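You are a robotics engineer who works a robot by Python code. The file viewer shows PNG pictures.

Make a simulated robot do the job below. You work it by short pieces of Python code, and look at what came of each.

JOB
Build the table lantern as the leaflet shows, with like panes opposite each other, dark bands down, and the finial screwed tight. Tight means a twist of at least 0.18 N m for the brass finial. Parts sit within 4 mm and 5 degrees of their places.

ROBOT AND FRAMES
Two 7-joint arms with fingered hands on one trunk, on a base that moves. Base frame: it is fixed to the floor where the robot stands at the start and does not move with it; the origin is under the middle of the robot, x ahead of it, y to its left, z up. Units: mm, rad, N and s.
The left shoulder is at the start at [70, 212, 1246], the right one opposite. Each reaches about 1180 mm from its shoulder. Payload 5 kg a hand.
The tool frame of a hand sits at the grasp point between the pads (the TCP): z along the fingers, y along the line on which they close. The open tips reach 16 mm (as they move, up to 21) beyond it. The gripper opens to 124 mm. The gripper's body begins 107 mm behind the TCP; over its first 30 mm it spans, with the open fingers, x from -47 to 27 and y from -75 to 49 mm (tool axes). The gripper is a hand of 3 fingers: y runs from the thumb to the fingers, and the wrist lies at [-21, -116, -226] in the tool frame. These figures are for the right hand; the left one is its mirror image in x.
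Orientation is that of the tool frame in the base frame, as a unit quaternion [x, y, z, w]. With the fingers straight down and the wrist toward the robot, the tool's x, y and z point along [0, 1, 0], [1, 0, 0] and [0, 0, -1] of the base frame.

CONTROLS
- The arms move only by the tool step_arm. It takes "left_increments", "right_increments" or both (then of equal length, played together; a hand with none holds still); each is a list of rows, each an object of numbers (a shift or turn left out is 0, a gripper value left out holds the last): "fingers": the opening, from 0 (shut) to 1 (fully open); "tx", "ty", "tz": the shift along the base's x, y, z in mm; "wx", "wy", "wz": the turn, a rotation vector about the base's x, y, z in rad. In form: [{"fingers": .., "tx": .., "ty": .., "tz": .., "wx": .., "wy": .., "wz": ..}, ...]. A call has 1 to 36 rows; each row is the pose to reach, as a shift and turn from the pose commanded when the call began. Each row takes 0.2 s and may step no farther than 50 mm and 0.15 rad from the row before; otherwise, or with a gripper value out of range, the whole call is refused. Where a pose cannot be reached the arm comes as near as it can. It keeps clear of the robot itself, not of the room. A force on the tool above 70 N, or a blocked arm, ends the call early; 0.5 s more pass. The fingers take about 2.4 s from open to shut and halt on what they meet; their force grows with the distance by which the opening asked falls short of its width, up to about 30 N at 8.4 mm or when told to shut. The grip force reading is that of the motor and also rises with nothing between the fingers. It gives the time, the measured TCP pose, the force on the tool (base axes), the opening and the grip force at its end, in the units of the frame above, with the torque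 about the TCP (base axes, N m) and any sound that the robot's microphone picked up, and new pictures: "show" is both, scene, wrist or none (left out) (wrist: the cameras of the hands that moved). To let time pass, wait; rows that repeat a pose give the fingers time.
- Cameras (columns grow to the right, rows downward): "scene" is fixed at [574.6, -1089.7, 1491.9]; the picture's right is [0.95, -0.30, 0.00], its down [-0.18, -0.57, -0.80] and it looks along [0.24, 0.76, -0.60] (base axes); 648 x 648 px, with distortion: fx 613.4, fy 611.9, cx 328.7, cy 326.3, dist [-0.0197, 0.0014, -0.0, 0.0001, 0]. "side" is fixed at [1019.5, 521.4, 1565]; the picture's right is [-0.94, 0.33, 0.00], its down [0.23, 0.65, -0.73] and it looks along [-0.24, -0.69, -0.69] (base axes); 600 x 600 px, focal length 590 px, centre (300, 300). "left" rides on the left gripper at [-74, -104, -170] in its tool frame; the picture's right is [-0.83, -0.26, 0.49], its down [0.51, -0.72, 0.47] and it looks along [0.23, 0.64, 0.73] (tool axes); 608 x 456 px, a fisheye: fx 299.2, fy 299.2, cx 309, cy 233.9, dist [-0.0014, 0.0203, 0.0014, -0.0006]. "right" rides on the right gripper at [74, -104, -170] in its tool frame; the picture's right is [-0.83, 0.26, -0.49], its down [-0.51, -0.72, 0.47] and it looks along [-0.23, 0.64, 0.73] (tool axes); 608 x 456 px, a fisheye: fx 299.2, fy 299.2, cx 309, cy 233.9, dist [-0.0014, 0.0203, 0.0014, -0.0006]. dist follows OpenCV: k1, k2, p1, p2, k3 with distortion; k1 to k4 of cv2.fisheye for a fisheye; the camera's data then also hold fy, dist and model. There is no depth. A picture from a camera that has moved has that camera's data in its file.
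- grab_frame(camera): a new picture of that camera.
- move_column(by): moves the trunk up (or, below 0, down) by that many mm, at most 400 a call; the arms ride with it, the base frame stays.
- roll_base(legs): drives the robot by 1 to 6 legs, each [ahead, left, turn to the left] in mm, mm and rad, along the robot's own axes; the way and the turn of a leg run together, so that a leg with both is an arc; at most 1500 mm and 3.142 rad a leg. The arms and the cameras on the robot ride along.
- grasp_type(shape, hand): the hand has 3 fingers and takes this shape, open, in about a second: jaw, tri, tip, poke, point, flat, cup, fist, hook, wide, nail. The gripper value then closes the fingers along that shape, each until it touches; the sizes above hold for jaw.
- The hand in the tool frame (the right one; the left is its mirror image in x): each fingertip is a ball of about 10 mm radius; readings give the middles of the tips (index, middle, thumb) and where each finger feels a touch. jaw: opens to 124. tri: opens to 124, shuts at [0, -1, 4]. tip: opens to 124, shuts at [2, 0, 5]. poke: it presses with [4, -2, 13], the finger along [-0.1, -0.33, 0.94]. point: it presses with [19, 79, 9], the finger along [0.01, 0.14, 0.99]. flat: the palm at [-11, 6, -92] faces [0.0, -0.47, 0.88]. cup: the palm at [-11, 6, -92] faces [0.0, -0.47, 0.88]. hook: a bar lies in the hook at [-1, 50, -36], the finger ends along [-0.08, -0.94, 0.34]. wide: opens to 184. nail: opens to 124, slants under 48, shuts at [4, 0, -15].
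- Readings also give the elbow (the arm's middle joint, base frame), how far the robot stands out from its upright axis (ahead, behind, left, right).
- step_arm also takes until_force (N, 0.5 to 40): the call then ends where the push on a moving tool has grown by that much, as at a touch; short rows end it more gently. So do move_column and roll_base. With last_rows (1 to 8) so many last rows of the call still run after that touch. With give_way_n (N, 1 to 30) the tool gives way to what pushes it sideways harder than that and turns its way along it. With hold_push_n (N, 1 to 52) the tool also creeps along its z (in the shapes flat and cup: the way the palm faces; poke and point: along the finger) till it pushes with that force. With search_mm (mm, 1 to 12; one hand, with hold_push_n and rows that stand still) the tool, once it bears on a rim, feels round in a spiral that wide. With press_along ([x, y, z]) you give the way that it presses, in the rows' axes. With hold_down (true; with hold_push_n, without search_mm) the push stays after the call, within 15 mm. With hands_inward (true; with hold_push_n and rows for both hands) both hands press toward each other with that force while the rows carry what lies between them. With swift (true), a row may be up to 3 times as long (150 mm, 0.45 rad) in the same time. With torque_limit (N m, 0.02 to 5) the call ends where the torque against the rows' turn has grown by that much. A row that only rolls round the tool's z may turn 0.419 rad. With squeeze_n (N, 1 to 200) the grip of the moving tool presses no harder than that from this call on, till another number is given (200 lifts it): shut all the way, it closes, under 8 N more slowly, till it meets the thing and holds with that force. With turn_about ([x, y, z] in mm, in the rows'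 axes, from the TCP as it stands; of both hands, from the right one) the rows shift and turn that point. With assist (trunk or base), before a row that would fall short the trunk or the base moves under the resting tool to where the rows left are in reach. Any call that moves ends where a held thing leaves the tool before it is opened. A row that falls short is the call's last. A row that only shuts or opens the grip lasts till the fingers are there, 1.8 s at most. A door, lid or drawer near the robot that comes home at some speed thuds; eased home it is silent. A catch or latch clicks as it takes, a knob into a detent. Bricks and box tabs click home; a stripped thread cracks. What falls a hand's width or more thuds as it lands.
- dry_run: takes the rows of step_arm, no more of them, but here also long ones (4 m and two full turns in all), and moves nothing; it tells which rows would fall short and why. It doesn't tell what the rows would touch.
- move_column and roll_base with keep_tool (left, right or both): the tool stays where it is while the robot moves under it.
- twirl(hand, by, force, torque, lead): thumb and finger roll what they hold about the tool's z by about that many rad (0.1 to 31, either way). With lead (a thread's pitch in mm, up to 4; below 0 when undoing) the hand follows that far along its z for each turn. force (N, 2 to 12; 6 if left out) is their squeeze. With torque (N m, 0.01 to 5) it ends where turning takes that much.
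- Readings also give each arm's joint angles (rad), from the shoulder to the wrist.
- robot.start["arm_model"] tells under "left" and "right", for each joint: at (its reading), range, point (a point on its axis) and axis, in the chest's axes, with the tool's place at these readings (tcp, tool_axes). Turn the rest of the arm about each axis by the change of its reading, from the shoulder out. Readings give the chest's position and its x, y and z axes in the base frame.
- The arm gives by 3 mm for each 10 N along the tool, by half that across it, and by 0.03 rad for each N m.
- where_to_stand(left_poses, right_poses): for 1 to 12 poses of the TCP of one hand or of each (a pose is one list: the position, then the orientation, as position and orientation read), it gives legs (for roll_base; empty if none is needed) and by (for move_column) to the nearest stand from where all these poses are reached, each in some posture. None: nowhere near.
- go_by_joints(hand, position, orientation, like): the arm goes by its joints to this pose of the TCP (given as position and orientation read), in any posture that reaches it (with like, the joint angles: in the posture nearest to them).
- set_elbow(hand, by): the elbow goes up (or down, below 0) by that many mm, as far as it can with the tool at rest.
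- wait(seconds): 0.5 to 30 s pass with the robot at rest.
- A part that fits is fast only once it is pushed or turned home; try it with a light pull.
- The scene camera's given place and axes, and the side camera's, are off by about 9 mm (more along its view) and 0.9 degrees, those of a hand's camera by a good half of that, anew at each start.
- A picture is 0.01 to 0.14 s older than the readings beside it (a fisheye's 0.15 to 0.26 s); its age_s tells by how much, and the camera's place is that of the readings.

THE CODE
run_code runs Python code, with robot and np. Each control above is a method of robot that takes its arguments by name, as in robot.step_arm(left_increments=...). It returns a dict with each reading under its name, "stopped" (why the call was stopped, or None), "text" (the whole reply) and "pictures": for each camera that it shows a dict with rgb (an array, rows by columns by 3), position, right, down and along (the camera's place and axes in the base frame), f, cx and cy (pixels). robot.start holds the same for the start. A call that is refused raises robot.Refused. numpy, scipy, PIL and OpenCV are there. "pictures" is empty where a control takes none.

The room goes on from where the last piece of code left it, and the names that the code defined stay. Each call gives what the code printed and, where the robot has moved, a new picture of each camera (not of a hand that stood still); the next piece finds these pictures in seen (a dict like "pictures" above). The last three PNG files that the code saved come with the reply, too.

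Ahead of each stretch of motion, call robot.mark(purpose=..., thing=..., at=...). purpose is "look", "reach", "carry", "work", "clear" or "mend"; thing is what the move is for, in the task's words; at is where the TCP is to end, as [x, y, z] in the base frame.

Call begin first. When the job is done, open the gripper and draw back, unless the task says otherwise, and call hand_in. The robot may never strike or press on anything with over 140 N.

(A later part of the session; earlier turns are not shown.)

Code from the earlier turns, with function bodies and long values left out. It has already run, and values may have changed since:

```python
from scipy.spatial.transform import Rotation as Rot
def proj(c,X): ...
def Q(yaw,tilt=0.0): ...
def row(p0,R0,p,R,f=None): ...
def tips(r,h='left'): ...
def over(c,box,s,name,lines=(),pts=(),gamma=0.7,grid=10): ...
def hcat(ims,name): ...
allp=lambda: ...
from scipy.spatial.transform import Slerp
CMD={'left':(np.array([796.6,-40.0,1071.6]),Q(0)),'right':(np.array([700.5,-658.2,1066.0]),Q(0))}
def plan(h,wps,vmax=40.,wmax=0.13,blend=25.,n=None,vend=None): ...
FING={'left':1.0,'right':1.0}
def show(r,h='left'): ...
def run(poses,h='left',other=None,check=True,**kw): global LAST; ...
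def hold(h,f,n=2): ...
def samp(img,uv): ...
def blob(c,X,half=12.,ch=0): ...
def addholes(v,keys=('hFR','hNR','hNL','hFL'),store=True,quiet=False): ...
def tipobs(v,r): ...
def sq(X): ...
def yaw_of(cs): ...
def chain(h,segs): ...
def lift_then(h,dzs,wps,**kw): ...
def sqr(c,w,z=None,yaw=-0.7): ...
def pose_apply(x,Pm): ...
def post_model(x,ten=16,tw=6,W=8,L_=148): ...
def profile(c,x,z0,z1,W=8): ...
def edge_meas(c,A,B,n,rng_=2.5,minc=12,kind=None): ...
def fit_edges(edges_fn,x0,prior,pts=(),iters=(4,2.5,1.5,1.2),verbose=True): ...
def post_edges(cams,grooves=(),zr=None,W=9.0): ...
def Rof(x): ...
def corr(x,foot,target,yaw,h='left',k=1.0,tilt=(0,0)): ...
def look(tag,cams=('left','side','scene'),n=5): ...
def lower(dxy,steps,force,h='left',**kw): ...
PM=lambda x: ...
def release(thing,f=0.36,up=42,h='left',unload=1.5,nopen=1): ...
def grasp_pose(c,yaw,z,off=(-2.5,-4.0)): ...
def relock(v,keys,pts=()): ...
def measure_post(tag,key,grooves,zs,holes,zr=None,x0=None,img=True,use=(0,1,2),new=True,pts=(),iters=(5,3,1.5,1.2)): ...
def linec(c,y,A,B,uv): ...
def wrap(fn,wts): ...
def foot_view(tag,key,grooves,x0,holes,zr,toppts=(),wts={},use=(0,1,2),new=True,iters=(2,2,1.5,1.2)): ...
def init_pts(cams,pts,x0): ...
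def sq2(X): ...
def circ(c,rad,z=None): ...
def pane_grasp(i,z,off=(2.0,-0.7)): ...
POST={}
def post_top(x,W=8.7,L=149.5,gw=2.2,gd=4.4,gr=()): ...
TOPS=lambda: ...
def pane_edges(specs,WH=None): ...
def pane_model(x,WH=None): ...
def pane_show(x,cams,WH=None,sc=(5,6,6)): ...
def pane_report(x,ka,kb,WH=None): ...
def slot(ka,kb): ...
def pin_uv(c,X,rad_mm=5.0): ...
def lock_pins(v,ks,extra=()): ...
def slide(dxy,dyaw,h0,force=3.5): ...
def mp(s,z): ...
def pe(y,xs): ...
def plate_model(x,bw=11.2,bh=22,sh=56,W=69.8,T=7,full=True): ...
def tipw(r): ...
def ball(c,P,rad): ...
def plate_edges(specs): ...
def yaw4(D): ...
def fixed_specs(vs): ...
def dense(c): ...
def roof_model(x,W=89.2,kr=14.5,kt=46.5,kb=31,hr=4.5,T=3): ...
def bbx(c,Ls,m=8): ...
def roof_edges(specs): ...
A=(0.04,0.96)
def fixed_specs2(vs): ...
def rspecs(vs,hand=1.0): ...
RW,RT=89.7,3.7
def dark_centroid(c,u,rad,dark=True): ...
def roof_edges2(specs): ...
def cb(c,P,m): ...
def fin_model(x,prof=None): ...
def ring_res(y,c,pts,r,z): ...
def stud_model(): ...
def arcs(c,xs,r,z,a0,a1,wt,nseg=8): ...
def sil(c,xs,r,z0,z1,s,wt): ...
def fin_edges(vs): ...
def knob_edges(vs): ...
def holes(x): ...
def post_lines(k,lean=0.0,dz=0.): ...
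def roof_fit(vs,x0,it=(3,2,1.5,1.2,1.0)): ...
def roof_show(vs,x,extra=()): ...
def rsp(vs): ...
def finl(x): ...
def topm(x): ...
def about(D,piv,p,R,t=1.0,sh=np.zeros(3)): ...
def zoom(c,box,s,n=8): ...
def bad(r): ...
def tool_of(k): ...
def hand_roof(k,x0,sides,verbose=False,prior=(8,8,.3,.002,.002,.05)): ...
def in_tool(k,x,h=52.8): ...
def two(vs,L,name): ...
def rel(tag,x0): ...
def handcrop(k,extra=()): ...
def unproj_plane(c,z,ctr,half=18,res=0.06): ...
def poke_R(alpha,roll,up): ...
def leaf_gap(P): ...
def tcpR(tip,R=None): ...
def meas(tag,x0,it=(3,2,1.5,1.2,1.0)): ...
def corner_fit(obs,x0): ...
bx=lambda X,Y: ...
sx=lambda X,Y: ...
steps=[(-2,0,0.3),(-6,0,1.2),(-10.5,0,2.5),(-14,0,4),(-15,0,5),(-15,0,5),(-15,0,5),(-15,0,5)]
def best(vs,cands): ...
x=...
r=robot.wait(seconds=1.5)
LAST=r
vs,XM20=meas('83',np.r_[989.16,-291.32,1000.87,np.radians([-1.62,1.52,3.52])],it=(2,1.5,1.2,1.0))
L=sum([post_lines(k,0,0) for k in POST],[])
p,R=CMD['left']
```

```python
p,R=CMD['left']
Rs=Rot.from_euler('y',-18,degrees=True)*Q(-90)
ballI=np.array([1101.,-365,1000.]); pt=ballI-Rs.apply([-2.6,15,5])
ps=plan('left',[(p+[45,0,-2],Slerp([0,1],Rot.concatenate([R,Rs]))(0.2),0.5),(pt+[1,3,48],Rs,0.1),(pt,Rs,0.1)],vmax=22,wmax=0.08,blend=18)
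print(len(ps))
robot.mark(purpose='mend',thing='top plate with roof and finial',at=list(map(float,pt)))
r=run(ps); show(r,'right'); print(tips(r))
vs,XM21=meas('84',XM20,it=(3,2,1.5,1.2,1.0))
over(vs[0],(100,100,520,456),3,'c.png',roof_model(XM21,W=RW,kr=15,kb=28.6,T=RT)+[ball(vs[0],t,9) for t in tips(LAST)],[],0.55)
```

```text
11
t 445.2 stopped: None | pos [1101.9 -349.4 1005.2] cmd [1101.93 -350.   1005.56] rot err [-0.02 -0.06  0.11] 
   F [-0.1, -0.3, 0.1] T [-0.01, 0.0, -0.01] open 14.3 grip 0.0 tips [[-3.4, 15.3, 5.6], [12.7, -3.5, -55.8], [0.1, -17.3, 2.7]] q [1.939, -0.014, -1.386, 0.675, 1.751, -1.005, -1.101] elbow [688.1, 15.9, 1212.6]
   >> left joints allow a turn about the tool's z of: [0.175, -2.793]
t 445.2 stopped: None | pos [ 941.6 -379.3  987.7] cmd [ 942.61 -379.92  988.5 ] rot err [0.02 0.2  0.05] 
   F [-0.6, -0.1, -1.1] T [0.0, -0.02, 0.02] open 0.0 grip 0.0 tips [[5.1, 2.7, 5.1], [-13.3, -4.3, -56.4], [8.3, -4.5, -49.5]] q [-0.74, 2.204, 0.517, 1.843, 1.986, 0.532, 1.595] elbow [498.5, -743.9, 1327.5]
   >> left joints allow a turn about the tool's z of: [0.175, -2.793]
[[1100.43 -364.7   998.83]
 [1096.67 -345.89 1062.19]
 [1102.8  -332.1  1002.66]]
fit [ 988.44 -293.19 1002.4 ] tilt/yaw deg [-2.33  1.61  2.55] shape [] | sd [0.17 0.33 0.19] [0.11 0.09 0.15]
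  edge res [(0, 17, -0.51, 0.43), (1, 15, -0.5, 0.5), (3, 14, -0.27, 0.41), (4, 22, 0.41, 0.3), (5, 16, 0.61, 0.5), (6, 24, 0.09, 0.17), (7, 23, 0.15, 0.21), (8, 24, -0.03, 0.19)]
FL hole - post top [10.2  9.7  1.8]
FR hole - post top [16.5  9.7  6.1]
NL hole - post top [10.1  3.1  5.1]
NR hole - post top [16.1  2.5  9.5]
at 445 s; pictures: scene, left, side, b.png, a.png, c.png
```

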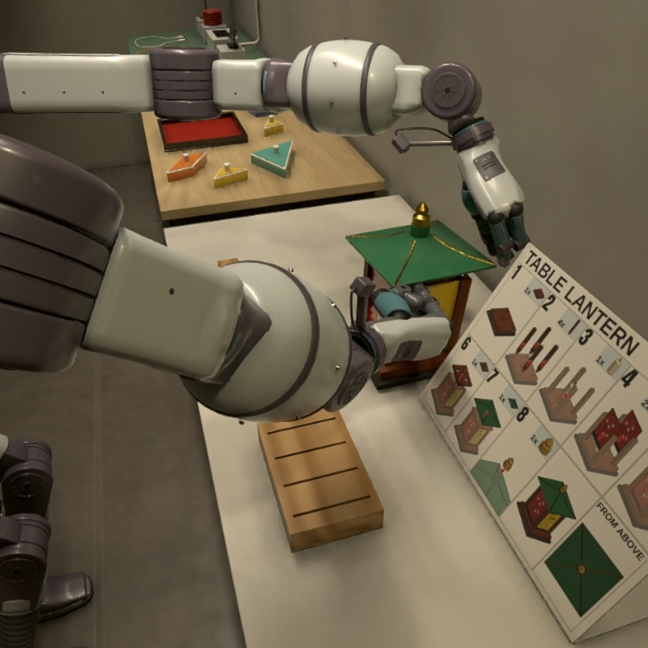

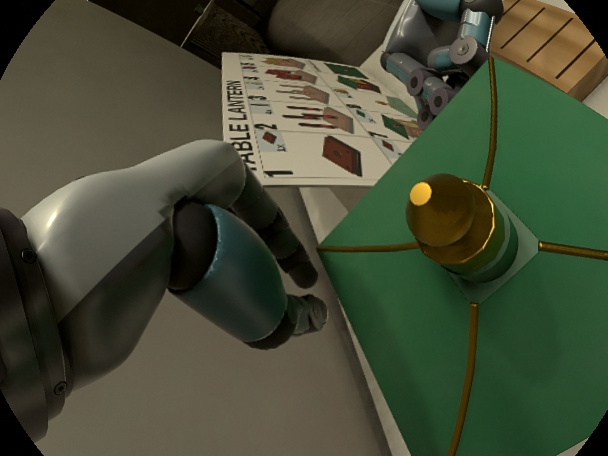

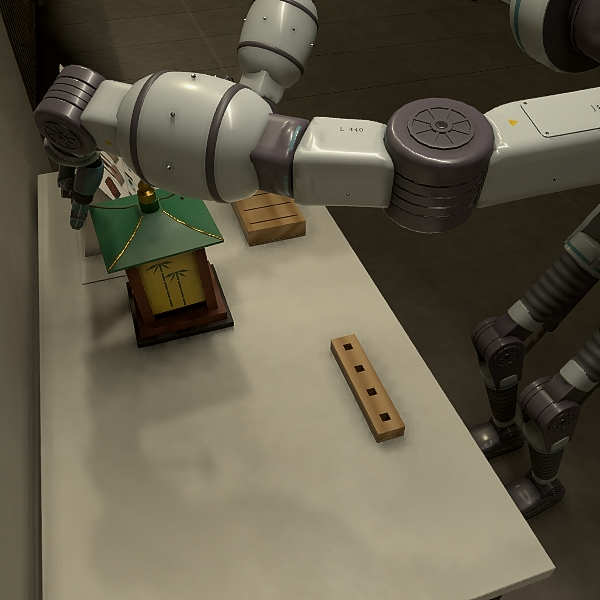

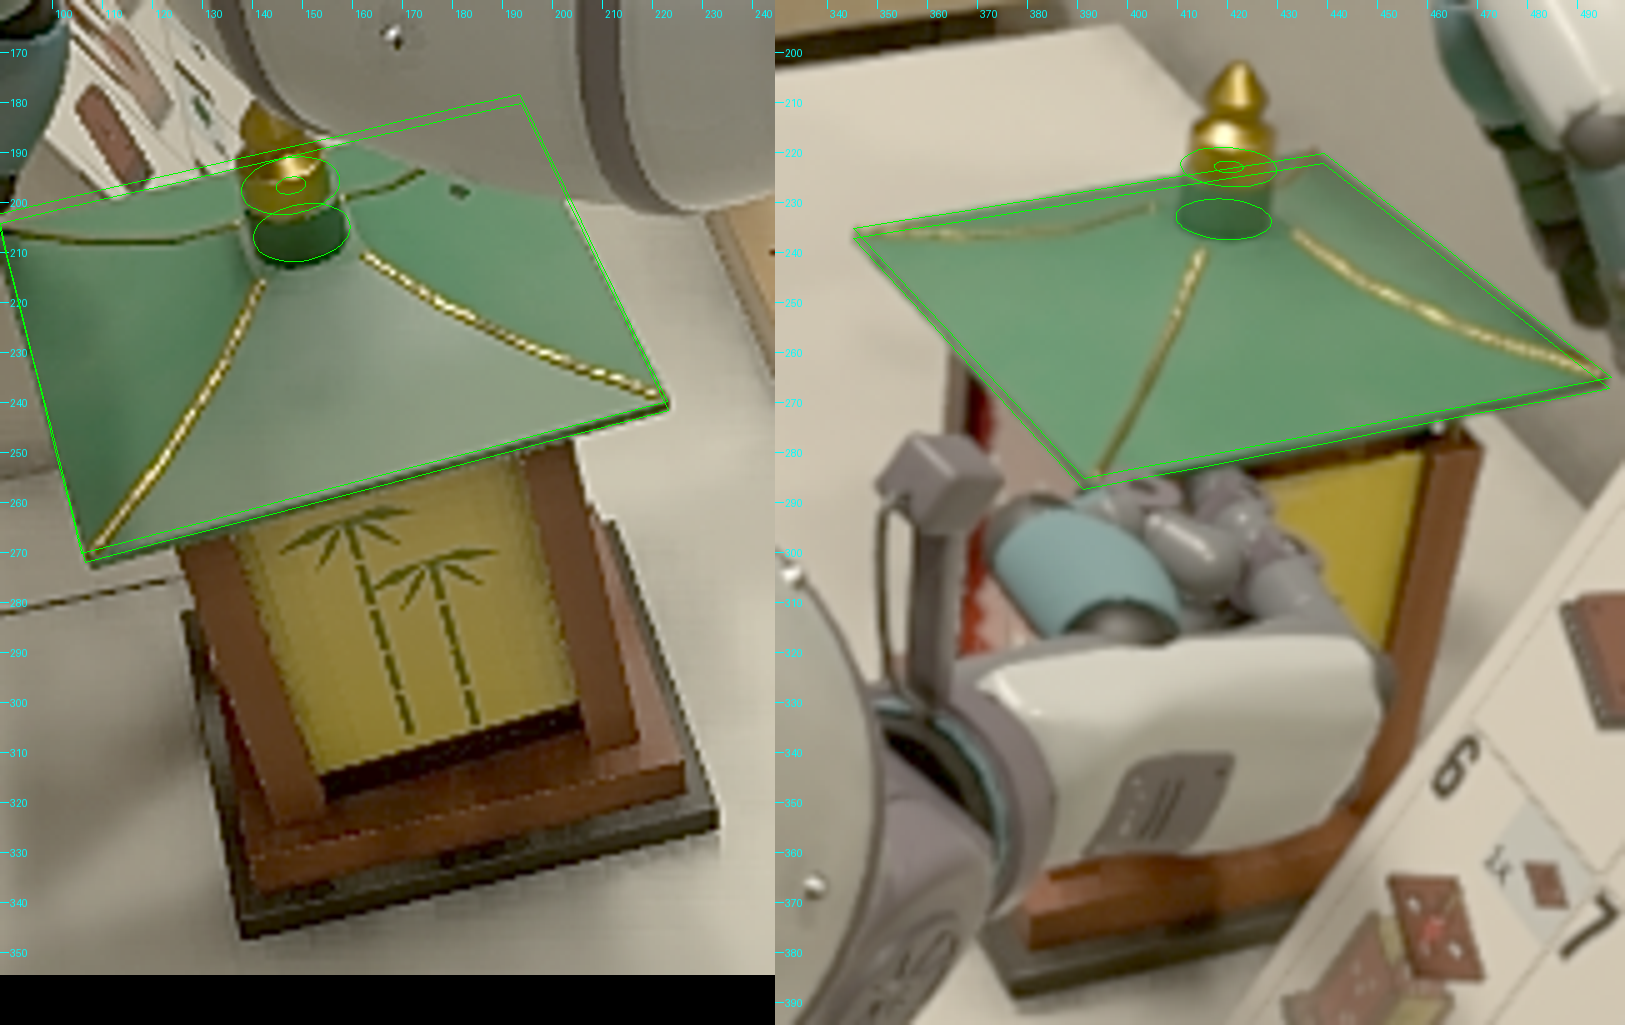

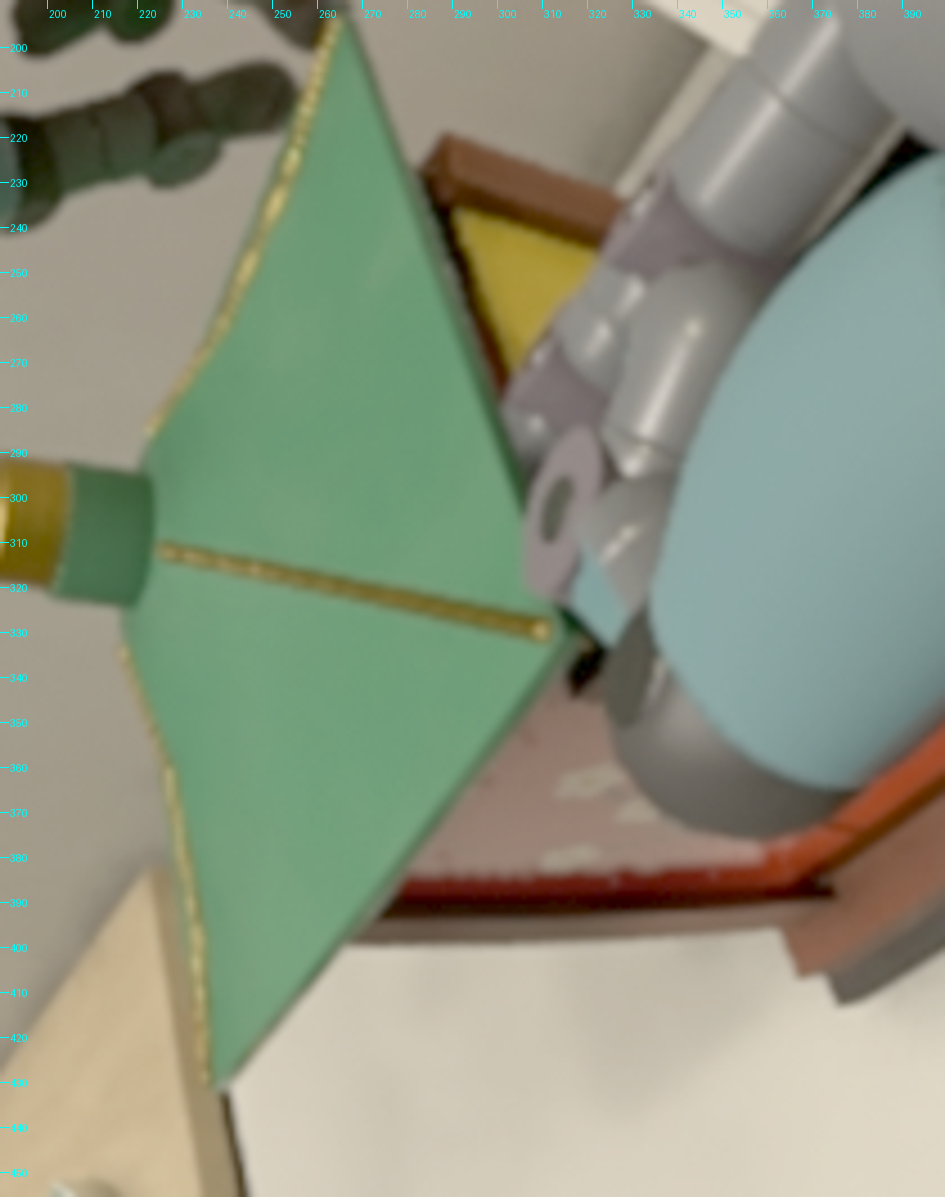

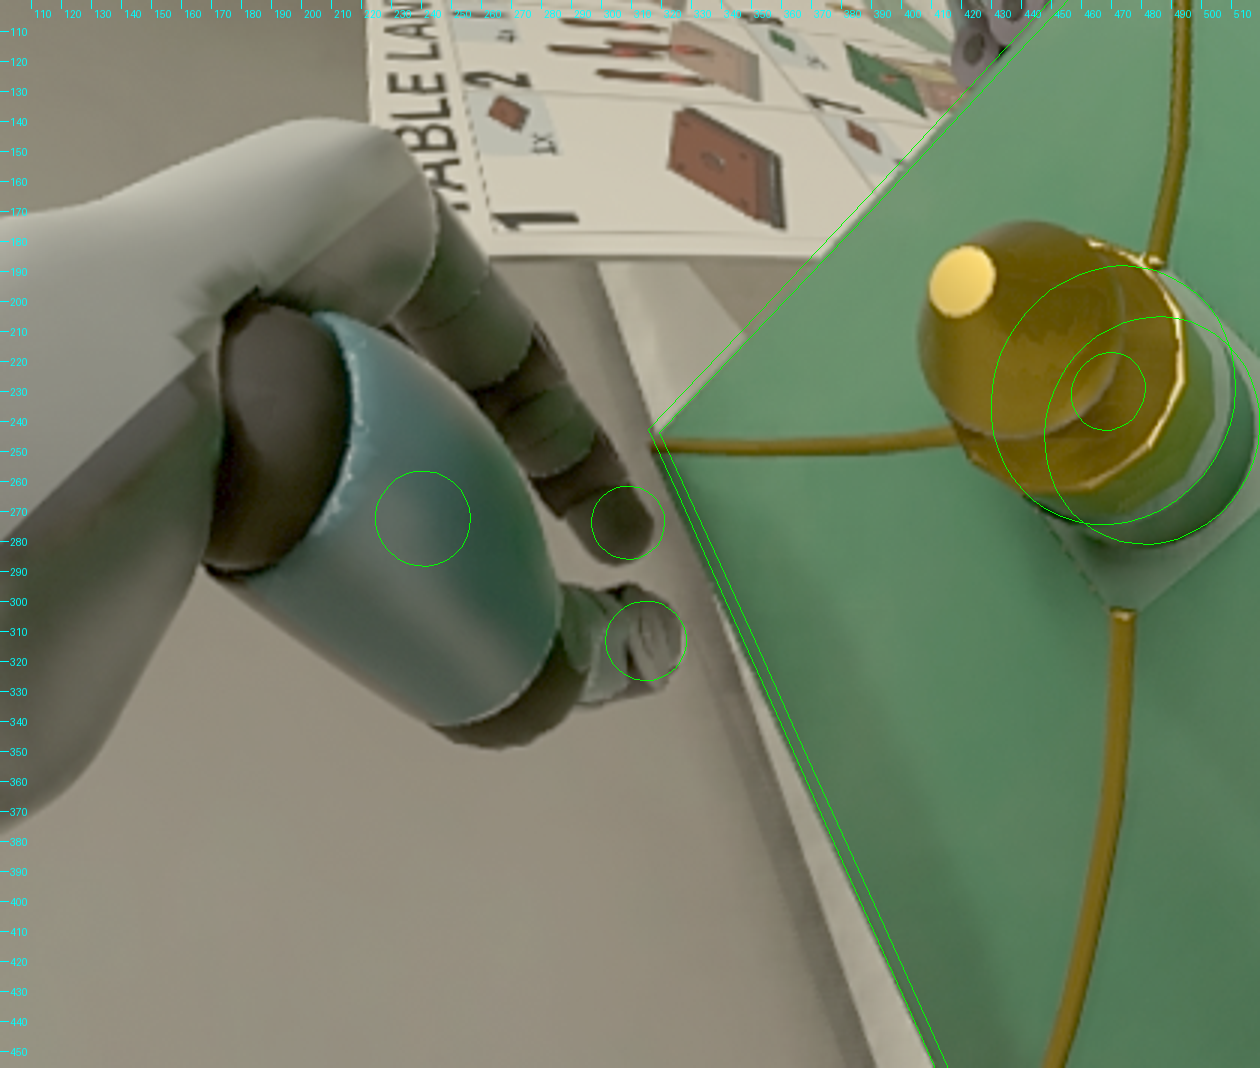

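```python
def spec2(vs): return [(vs[1],{'F':(0.35,0.96),'L':A,'R':(0.8,0.96),'N':(0.6,0.96)},1.0),(vs[2],{'N':(0.3,0.96),'R':(0.62,0.96),'L':(0.04,0.5),'F':(0.25,0.96)},1.0)]
def fit2(vs,x0,it=(2,1.5,1.2,1.0),v=True):
    x=fit_edges(roof_edges(spec2(vs)),x0,[8,8,8,.1,.1,.1],iters=it,verbose=v)
    if v:
        for k,u in holes(x).items(): print(k,'hole - post top',np.round(u-(POST[k][:3]+[0,0,149.5]),1))
    return x
def score(vs,x):
    s=0;n=0
    for c,A_,B_,m,w,kind in roof_edges(spec2(vs))(x,x):
        Aw,Bw=pose_apply(x,np.array([A_,B_],float)); e=edge_meas(c,Aw,Bw,m,1.2,kind=kind)
        for t,u,nn in [(a[0],a[1],a[2]) for a in e]:
            d=(proj(c,Aw+(Bw-Aw)*t)[0]-u)@nn; s+=np.exp(-d*d/0.3)
        n+=m
    return s/n
def meas2(tag,x0,spread=((0,0,0),)):
    vs=look(tag,cams=('left','side','scene','right'),n=6); res=[]
    for dx,dy,da in spread:
        try:
            x=fit2(vs,x0+[dx,dy,0,0,0,np.radians(da)],it=(3,2,1.5,1.2),v=False); res.append((score(vs,x),x))
        except Exception as e: pass
    res.sort(key=lambda a:-a[0]); print('scores',[round(a[0],2) for a in res])
    x=fit2(vs,res[0][1],it=(1.2,1.0)); roof_show(vs,x)
    over(vs[3],(220,190,400,456),4.5,'a.png',[],[],0.5)
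    return vs,x
XM21=fit2(vs,XM20); print(score(vs,XM21))
p,R=CMD['left']
steps=[(-3,0,0),(-7,0,0),(-11,0,0),(-15,0,0),(-19,0,0),(-21.5,0,0),(-22,0,0),(-22,0,0),(-22,0,0),(-22,0,0)]
robot.mark(purpose='mend',thing='top plate with roof and finial',at=list(map(float,p+steps[-1])))
r=run([(p+s,R,FING['left']) for s in steps],until_force=6); print(tips(r),r.get('right_mean force'))
SP=[(dx,dy,da) for dx in(-3,3) for dy in(-4,0,4) for da in(-1.5,1.5)]
vs,XM22=meas2('85',np.r_[979,-291,1000,np.radians([-2,0.4,0.5])],SP)
```

```text
fit [ 989.4  -291.22 1000.83] tilt/yaw deg [-1.51  1.5   3.9 ] shape [] | sd [0.11 0.15 0.09] [0.08 0.08 0.11]
  edge res [(0, 24, -0.18, 0.13), (1, 23, -0.04, 0.4), (2, 10, -0.03, 0.13), (3, 24, 0.07, 0.07), (4, 23, 0.09, 0.24), (5, 19, 0.04, 0.11), (6, 24, 0.04, 0.11), (7, 24, 0.07, 0.03)]
FL hole - post top [ 9.8 13.1  1.1]
FR hole - post top [18.7 13.2  3.8]
NL hole - post top [9.8 3.9 4.2]
NR hole - post top [18.5  3.4  7. ]
0.7951755986097818
t 447.4 stopped: None | pos [1080.9 -349.1 1006. ] cmd [1079.93 -350.   1005.56] rot err [-0.04 -0.06  0.23] 
   F [2.5, -0.4, 1.0] T [-0.02, 0.0, 0.01] open 14.4 grip 0.1 tips [[-3.4, 15.3, 5.6], [12.9, -3.8, -57.0], [0.1, -17.3, 2.7]] q [1.946, 0.054, -1.436, 0.831, 1.744, -0.967, -0.997] elbow [688.9, 48.3, 1214.8]
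   >> left_mean force: [2.05, -0.01, 1.17]
   >> left joints allow a turn about the tool's z of: [0.349, -2.793]
[[1079.46 -364.41  999.63]
 [1075.48 -345.28 1064.19]
 [1081.76 -331.8  1003.45]] [-2.24, -0.45, -2.51]
scores [np.float64(0.81), np.float64(0.81), np.float64(0.81), np.float64(0.81), np.float64(0.81), np.float64(0.81), np.float64(0.81), np.float64(0.81), np.float64(0.81), np.float64(0.81), np.float64(0.81), np.float64(0.64)]
fit [ 976.44 -290.51 1000.14] tilt/yaw deg [-2.37  0.63  2.46] shape [] | sd [0.12 0.16 0.1 ] [0.08 0.09 0.11]
  edge res [(0, 24, -0.19, 0.13), (1, 23, -0.04, 0.39), (2, 22, -0.15, 0.48), (3, 24, 0.05, 0.04), (4, 22, 0.12, 0.18), (5, 20, 0.08, 0.29), (6, 24, 0.06, 0.08), (7, 24, 0.08, 0.03)]
FL hole - post top [-1.5 12.3  0.4]
FR hole - post top [ 4.7 12.3  4.8]
NL hole - post top [-1.6  5.8  1.8]
NR hole - post top [4.3 5.3 6.4]
at 452 s; pictures: scene, left, side, b.png, a.png
```

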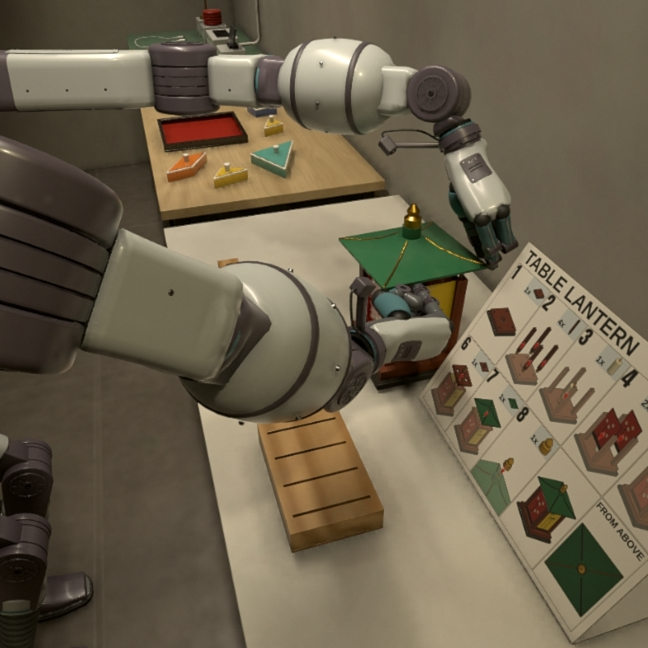

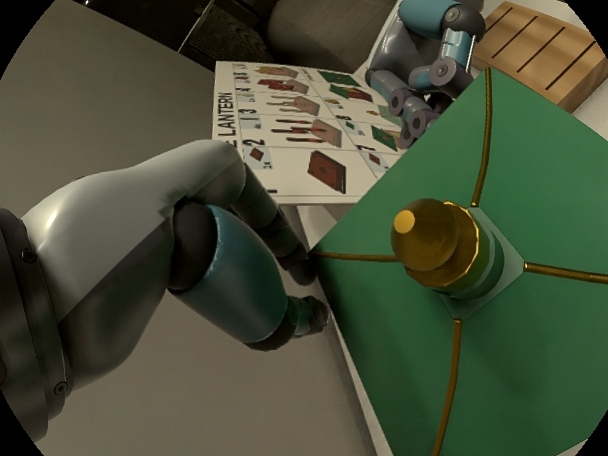

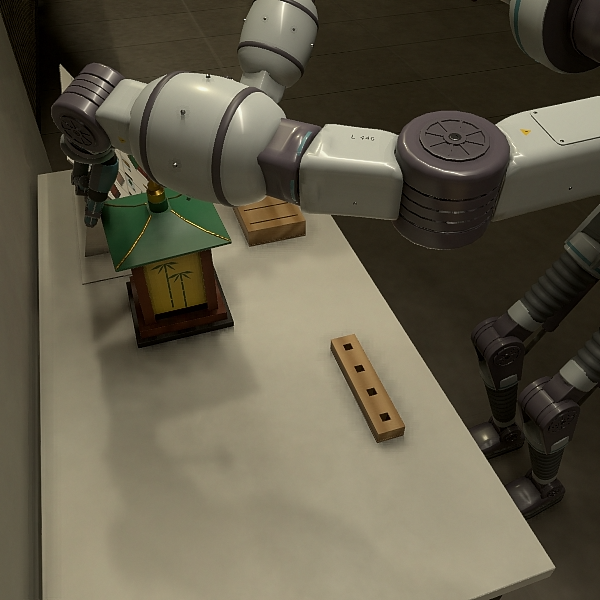

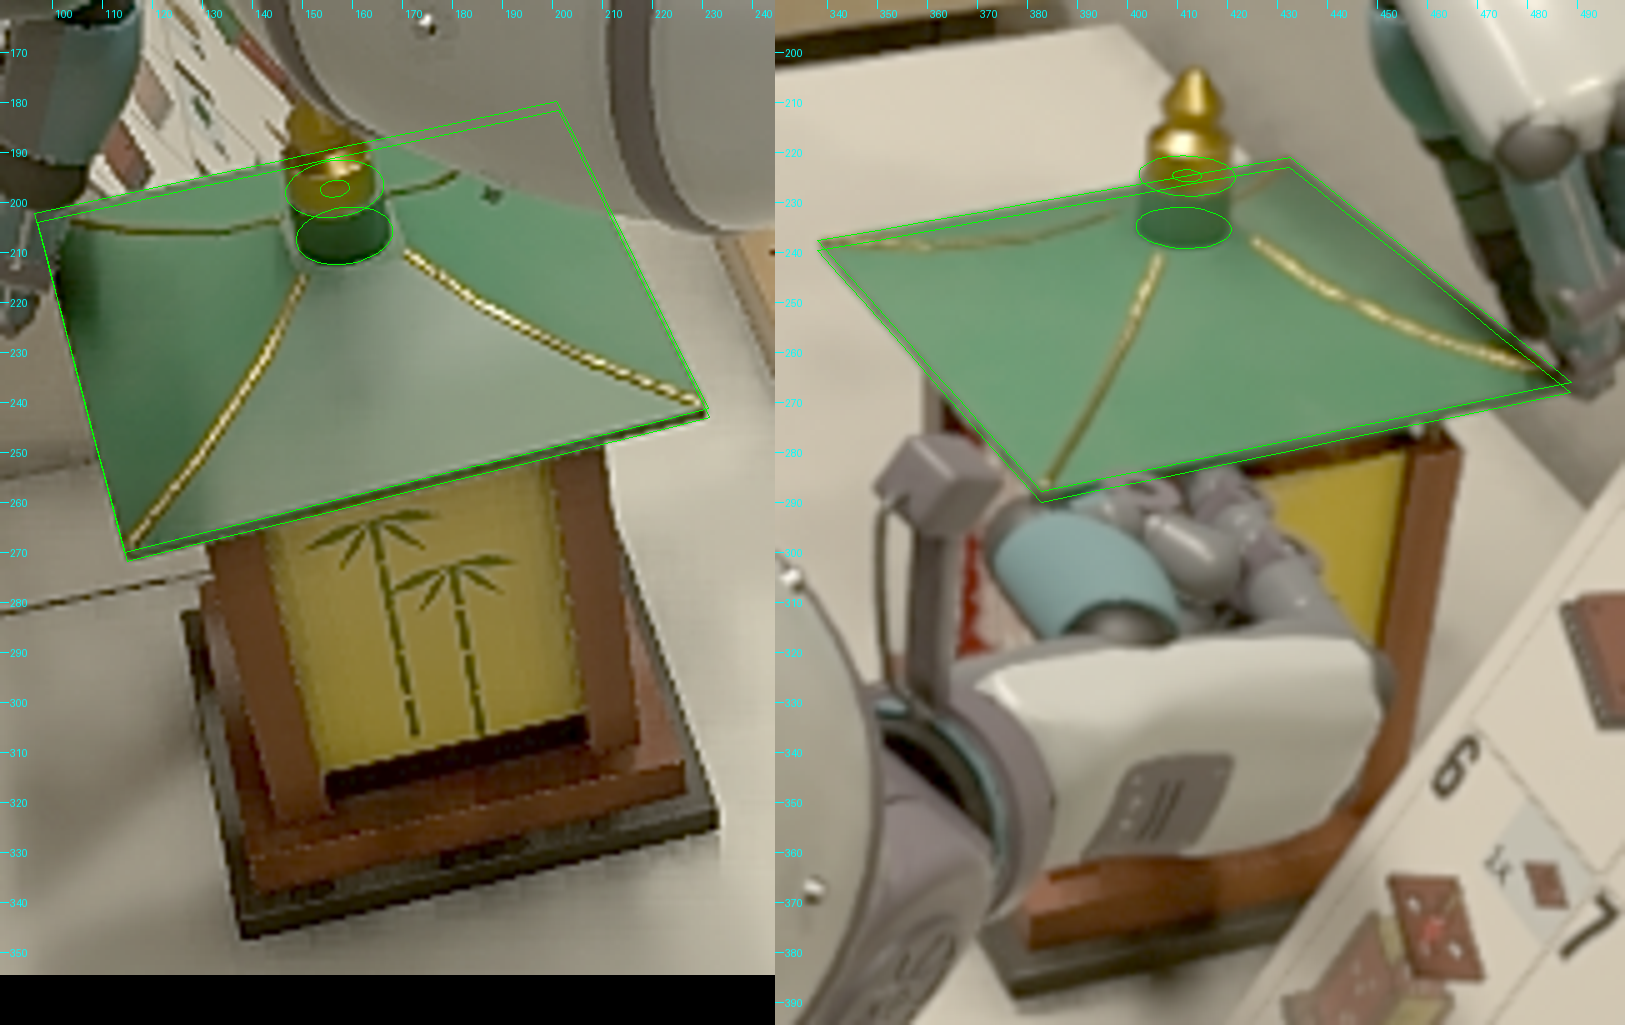

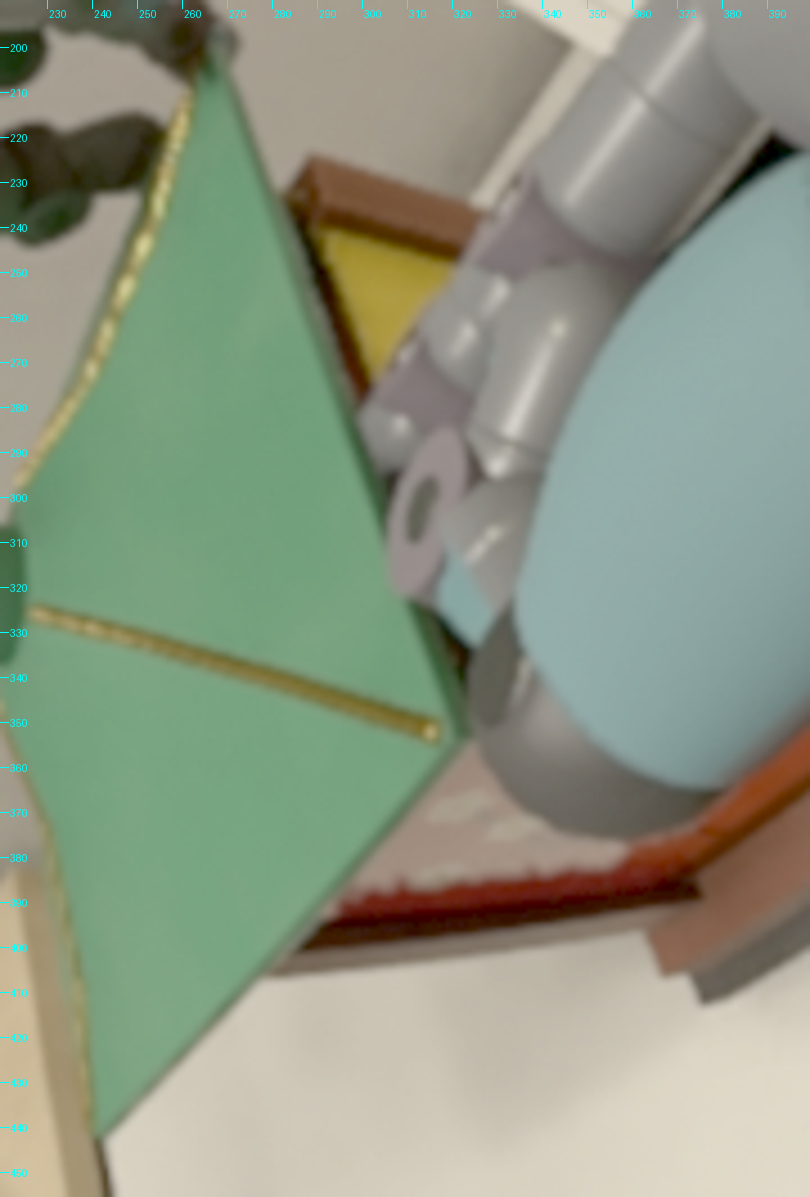

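```python
pl,Rl=CMD['left']; pr,Rr=CMD['right']
tz=np.array([0.2,0.6,0.9,1,1,1,1,1,1,1,1]); ts=np.array([0,0,0,0.1,0.35,0.65,0.9,1,1,1,1])
dl=np.array([-4.0,-11.5,0]); dr=np.array([0,-7,0])
a=[(pl+[0,0,7.0*u]+dl*v,Rl,FING['left']) for u,v in zip(tz,ts)]
b=[(pr+[0,0,6.8*u]+dr*v,Rr,1.0) for u,v in zip(tz,ts)]
robot.mark(purpose='mend',thing='top plate with roof and finial',at=list(map(float,b[-1][0])))
r=run(a,'left',other=('right',b),until_force=7); print(tips(r)[0],tips(r,'right')[0],r.get('right_mean force'))
SP=[(dx,dy,da) for dx in(0,) for dy in(-4,0,4) for da in(-1.5,1.5)]
vs,XM23=meas2('86',np.r_[975,-296,1003,np.radians([-5.2,0.3,0.5])],SP)
```

```text
t 454.9 stopped: None | pos [1076.3 -360.8 1011.8] cmd [1075.93 -361.5  1012.56] rot err [-0.02 -0.06  0.11] 
   F [0.3, 0.1, 0.5] T [0.0, 0.04, -0.02] open 14.4 grip 0.0 tips [[-3.4, 15.3, 5.6], [12.9, -3.8, -57.0], [0.1, -17.3, 2.7]] q [1.951, 0.042, -1.433, 0.834, 1.731, -0.969, -0.977] elbow [686.6, 41.1, 1216.7]
   >> left_mean force: [0.62, -0.07, -0.22]
   >> left joints allow a turn about the tool's z of: [0.349, -2.793]
   >> right joints allow a turn about the tool's z of: [0.349, -6.109]
[1074.83 -376.1  1005.43] [ 948.2  -382.42  999.46] [-0.92, -1.3, -0.31]
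scores [np.float64(0.84), np.float64(0.68), np.float64(0.57), np.float64(0.54), np.float64(0.53), np.float64(0.52)]
fit [ 976.3  -285.31 1001.22] tilt/yaw deg [-4.09  0.19  0.8 ] shape [] | sd [0.11 0.16 0.09] [0.08 0.09 0.11]
  edge res [(0, 24, -0.21, 0.1), (1, 22, 0.02, 0.36), (2, 22, 0.03, 0.39), (3, 24, 0.05, 0.06), (4, 23, 0.06, 0.13), (5, 22, 0.05, 0.21), (6, 24, 0.02, 0.11), (7, 24, 0.06, 0.05)]
FL hole - post top [ 0.1 15.5  0.3]
FR hole - post top [ 3.1 15.5  8.1]
NL hole - post top [-0.1 12.1  0.8]
NR hole - post top [ 2.6 11.7  8.7]
at 457 s; pictures: scene, right, left, side, b.png, a.png
```

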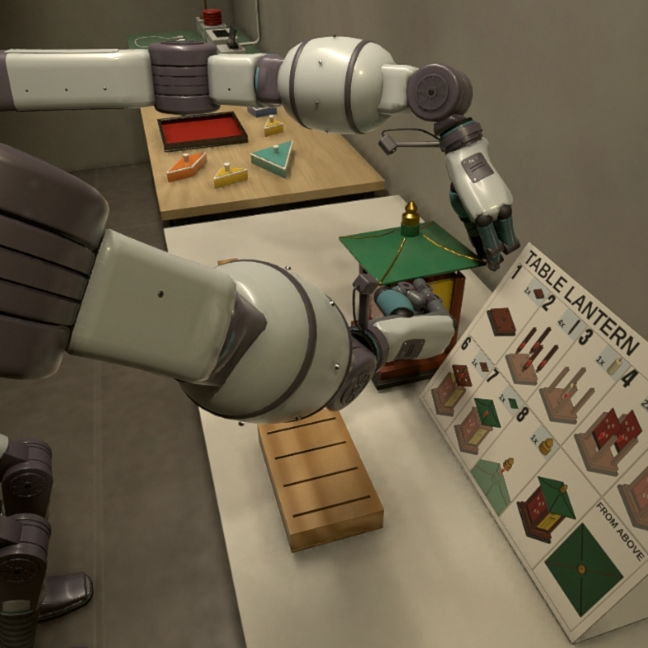

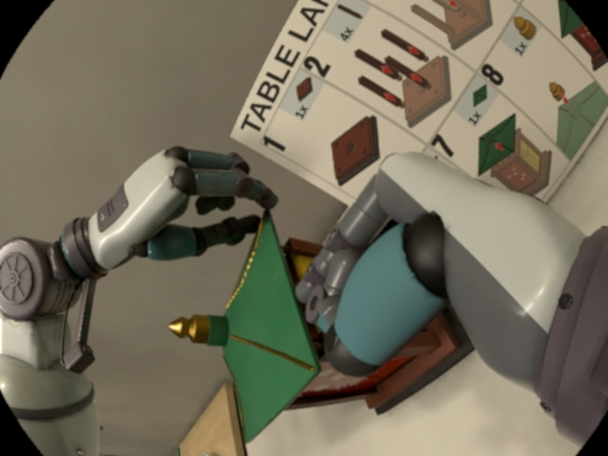

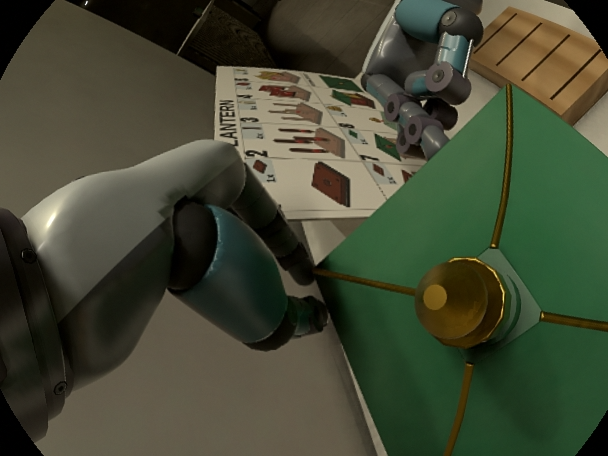

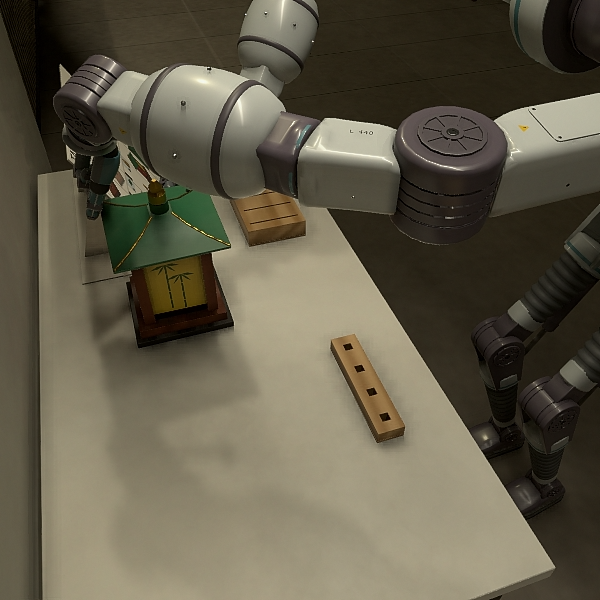

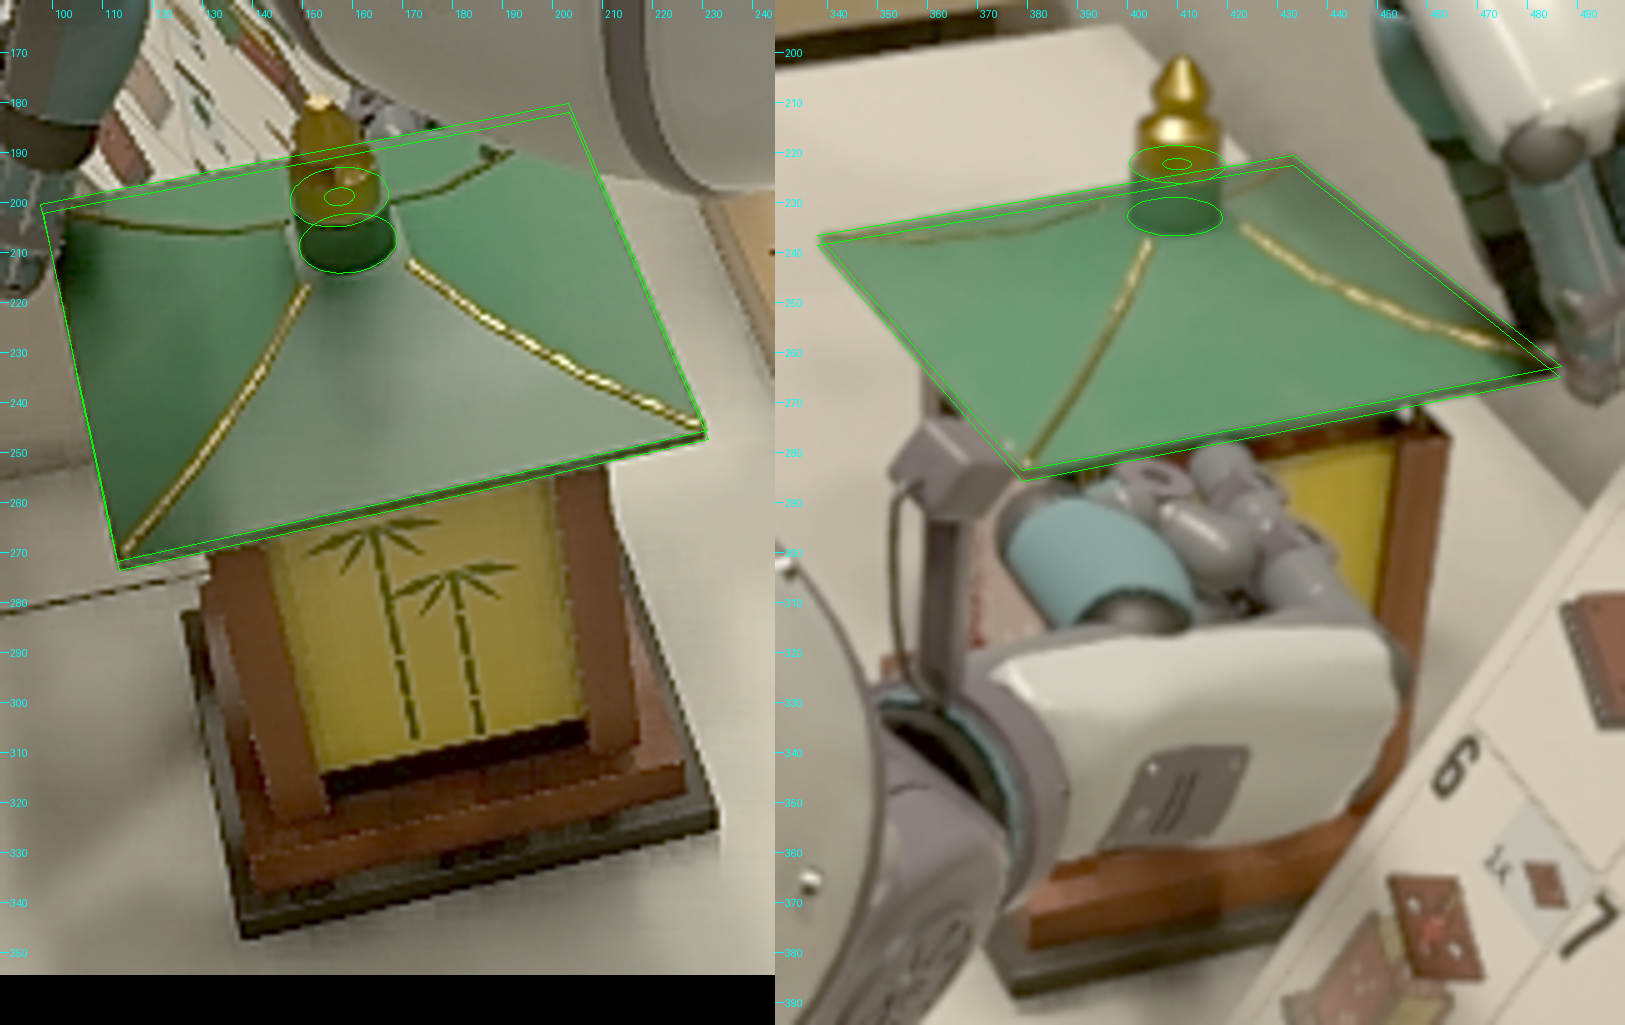

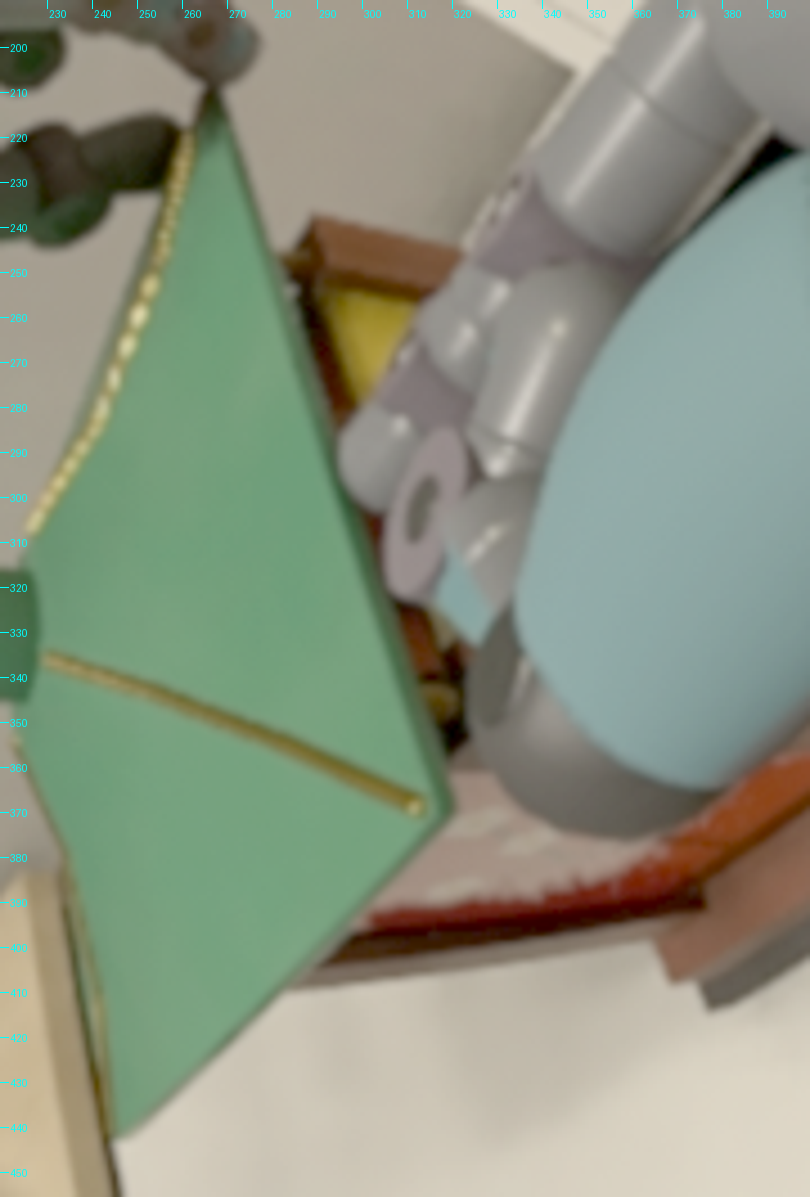

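```python
vs=look('87',cams=('left','side','scene','right'),n=12)
XM23=fit2(vs,XM23)
def plate_lines(x):
    zb=-RT-10.2
    return [pose_apply(x,sqr(np.zeros(3),69.8,zb,0)),pose_apply(x,sqr(np.zeros(3),69.8,-RT,0))]+[pose_apply(x,circ(np.array([a*55,b*55,0.]),3.25,zb)) for a in(1,-1) for b in(1,-1)]
def pin_lines(k,d=(0,0)):
    c=POST[k][:3]+[d[0],d[1],149.5]
    return [circ(c*[1,1,0],2.5,c[2]),circ(c*[1,1,0],2.5,c[2]+8),sqr(c*[1,1,0],9,c[2],-0.012)]
def pins_view(vs,x,name='a.png',model=True):
    L=(plate_lines(x)+pin_lines('FR')+pin_lines('NR')) if model else []
    ims=[over(vs[2],cb(vs[2],POST['FR'][:3]+[0,0,152],16),14,None,L,[],0.4),over(vs[3],cb(vs[3],POST['FR'][:3]+[0,0,152],20),11.2,None,L,[],0.4),over(vs[3],cb(vs[3],POST['NR'][:3]+[0,0,152],25),9,None,L,[],0.4)]
    hcat(ims,name)
pins_view(vs,XM23,'a.png',False); pins_view(vs,XM23,'b.png',True)
two(vs,sum([post_lines(k,0,0) for k in POST],[]),'c.png')
```

```text
fit [ 976.27 -285.3  1001.21] tilt/yaw deg [-4.08  0.17  0.77] shape [] | sd [0.11 0.16 0.09] [0.08 0.09 0.11]
  edge res [(0, 24, -0.23, 0.1), (1, 23, -0.02, 0.37), (2, 22, 0.03, 0.4), (3, 24, 0.05, 0.07), (4, 24, 0.06, 0.22), (5, 22, 0.06, 0.21), (6, 24, 0.03, 0.11), (7, 24, 0.07, 0.04)]
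FL hole - post top [ 0.2 15.4  0.3]
FR hole - post top [ 3.  15.5  8.1]
NL hole - post top [-0.1 12.2  0.7]
NR hole - post top [ 2.5 11.7  8.7]
at 457 s; pictures: a.png, b.png, c.png
```

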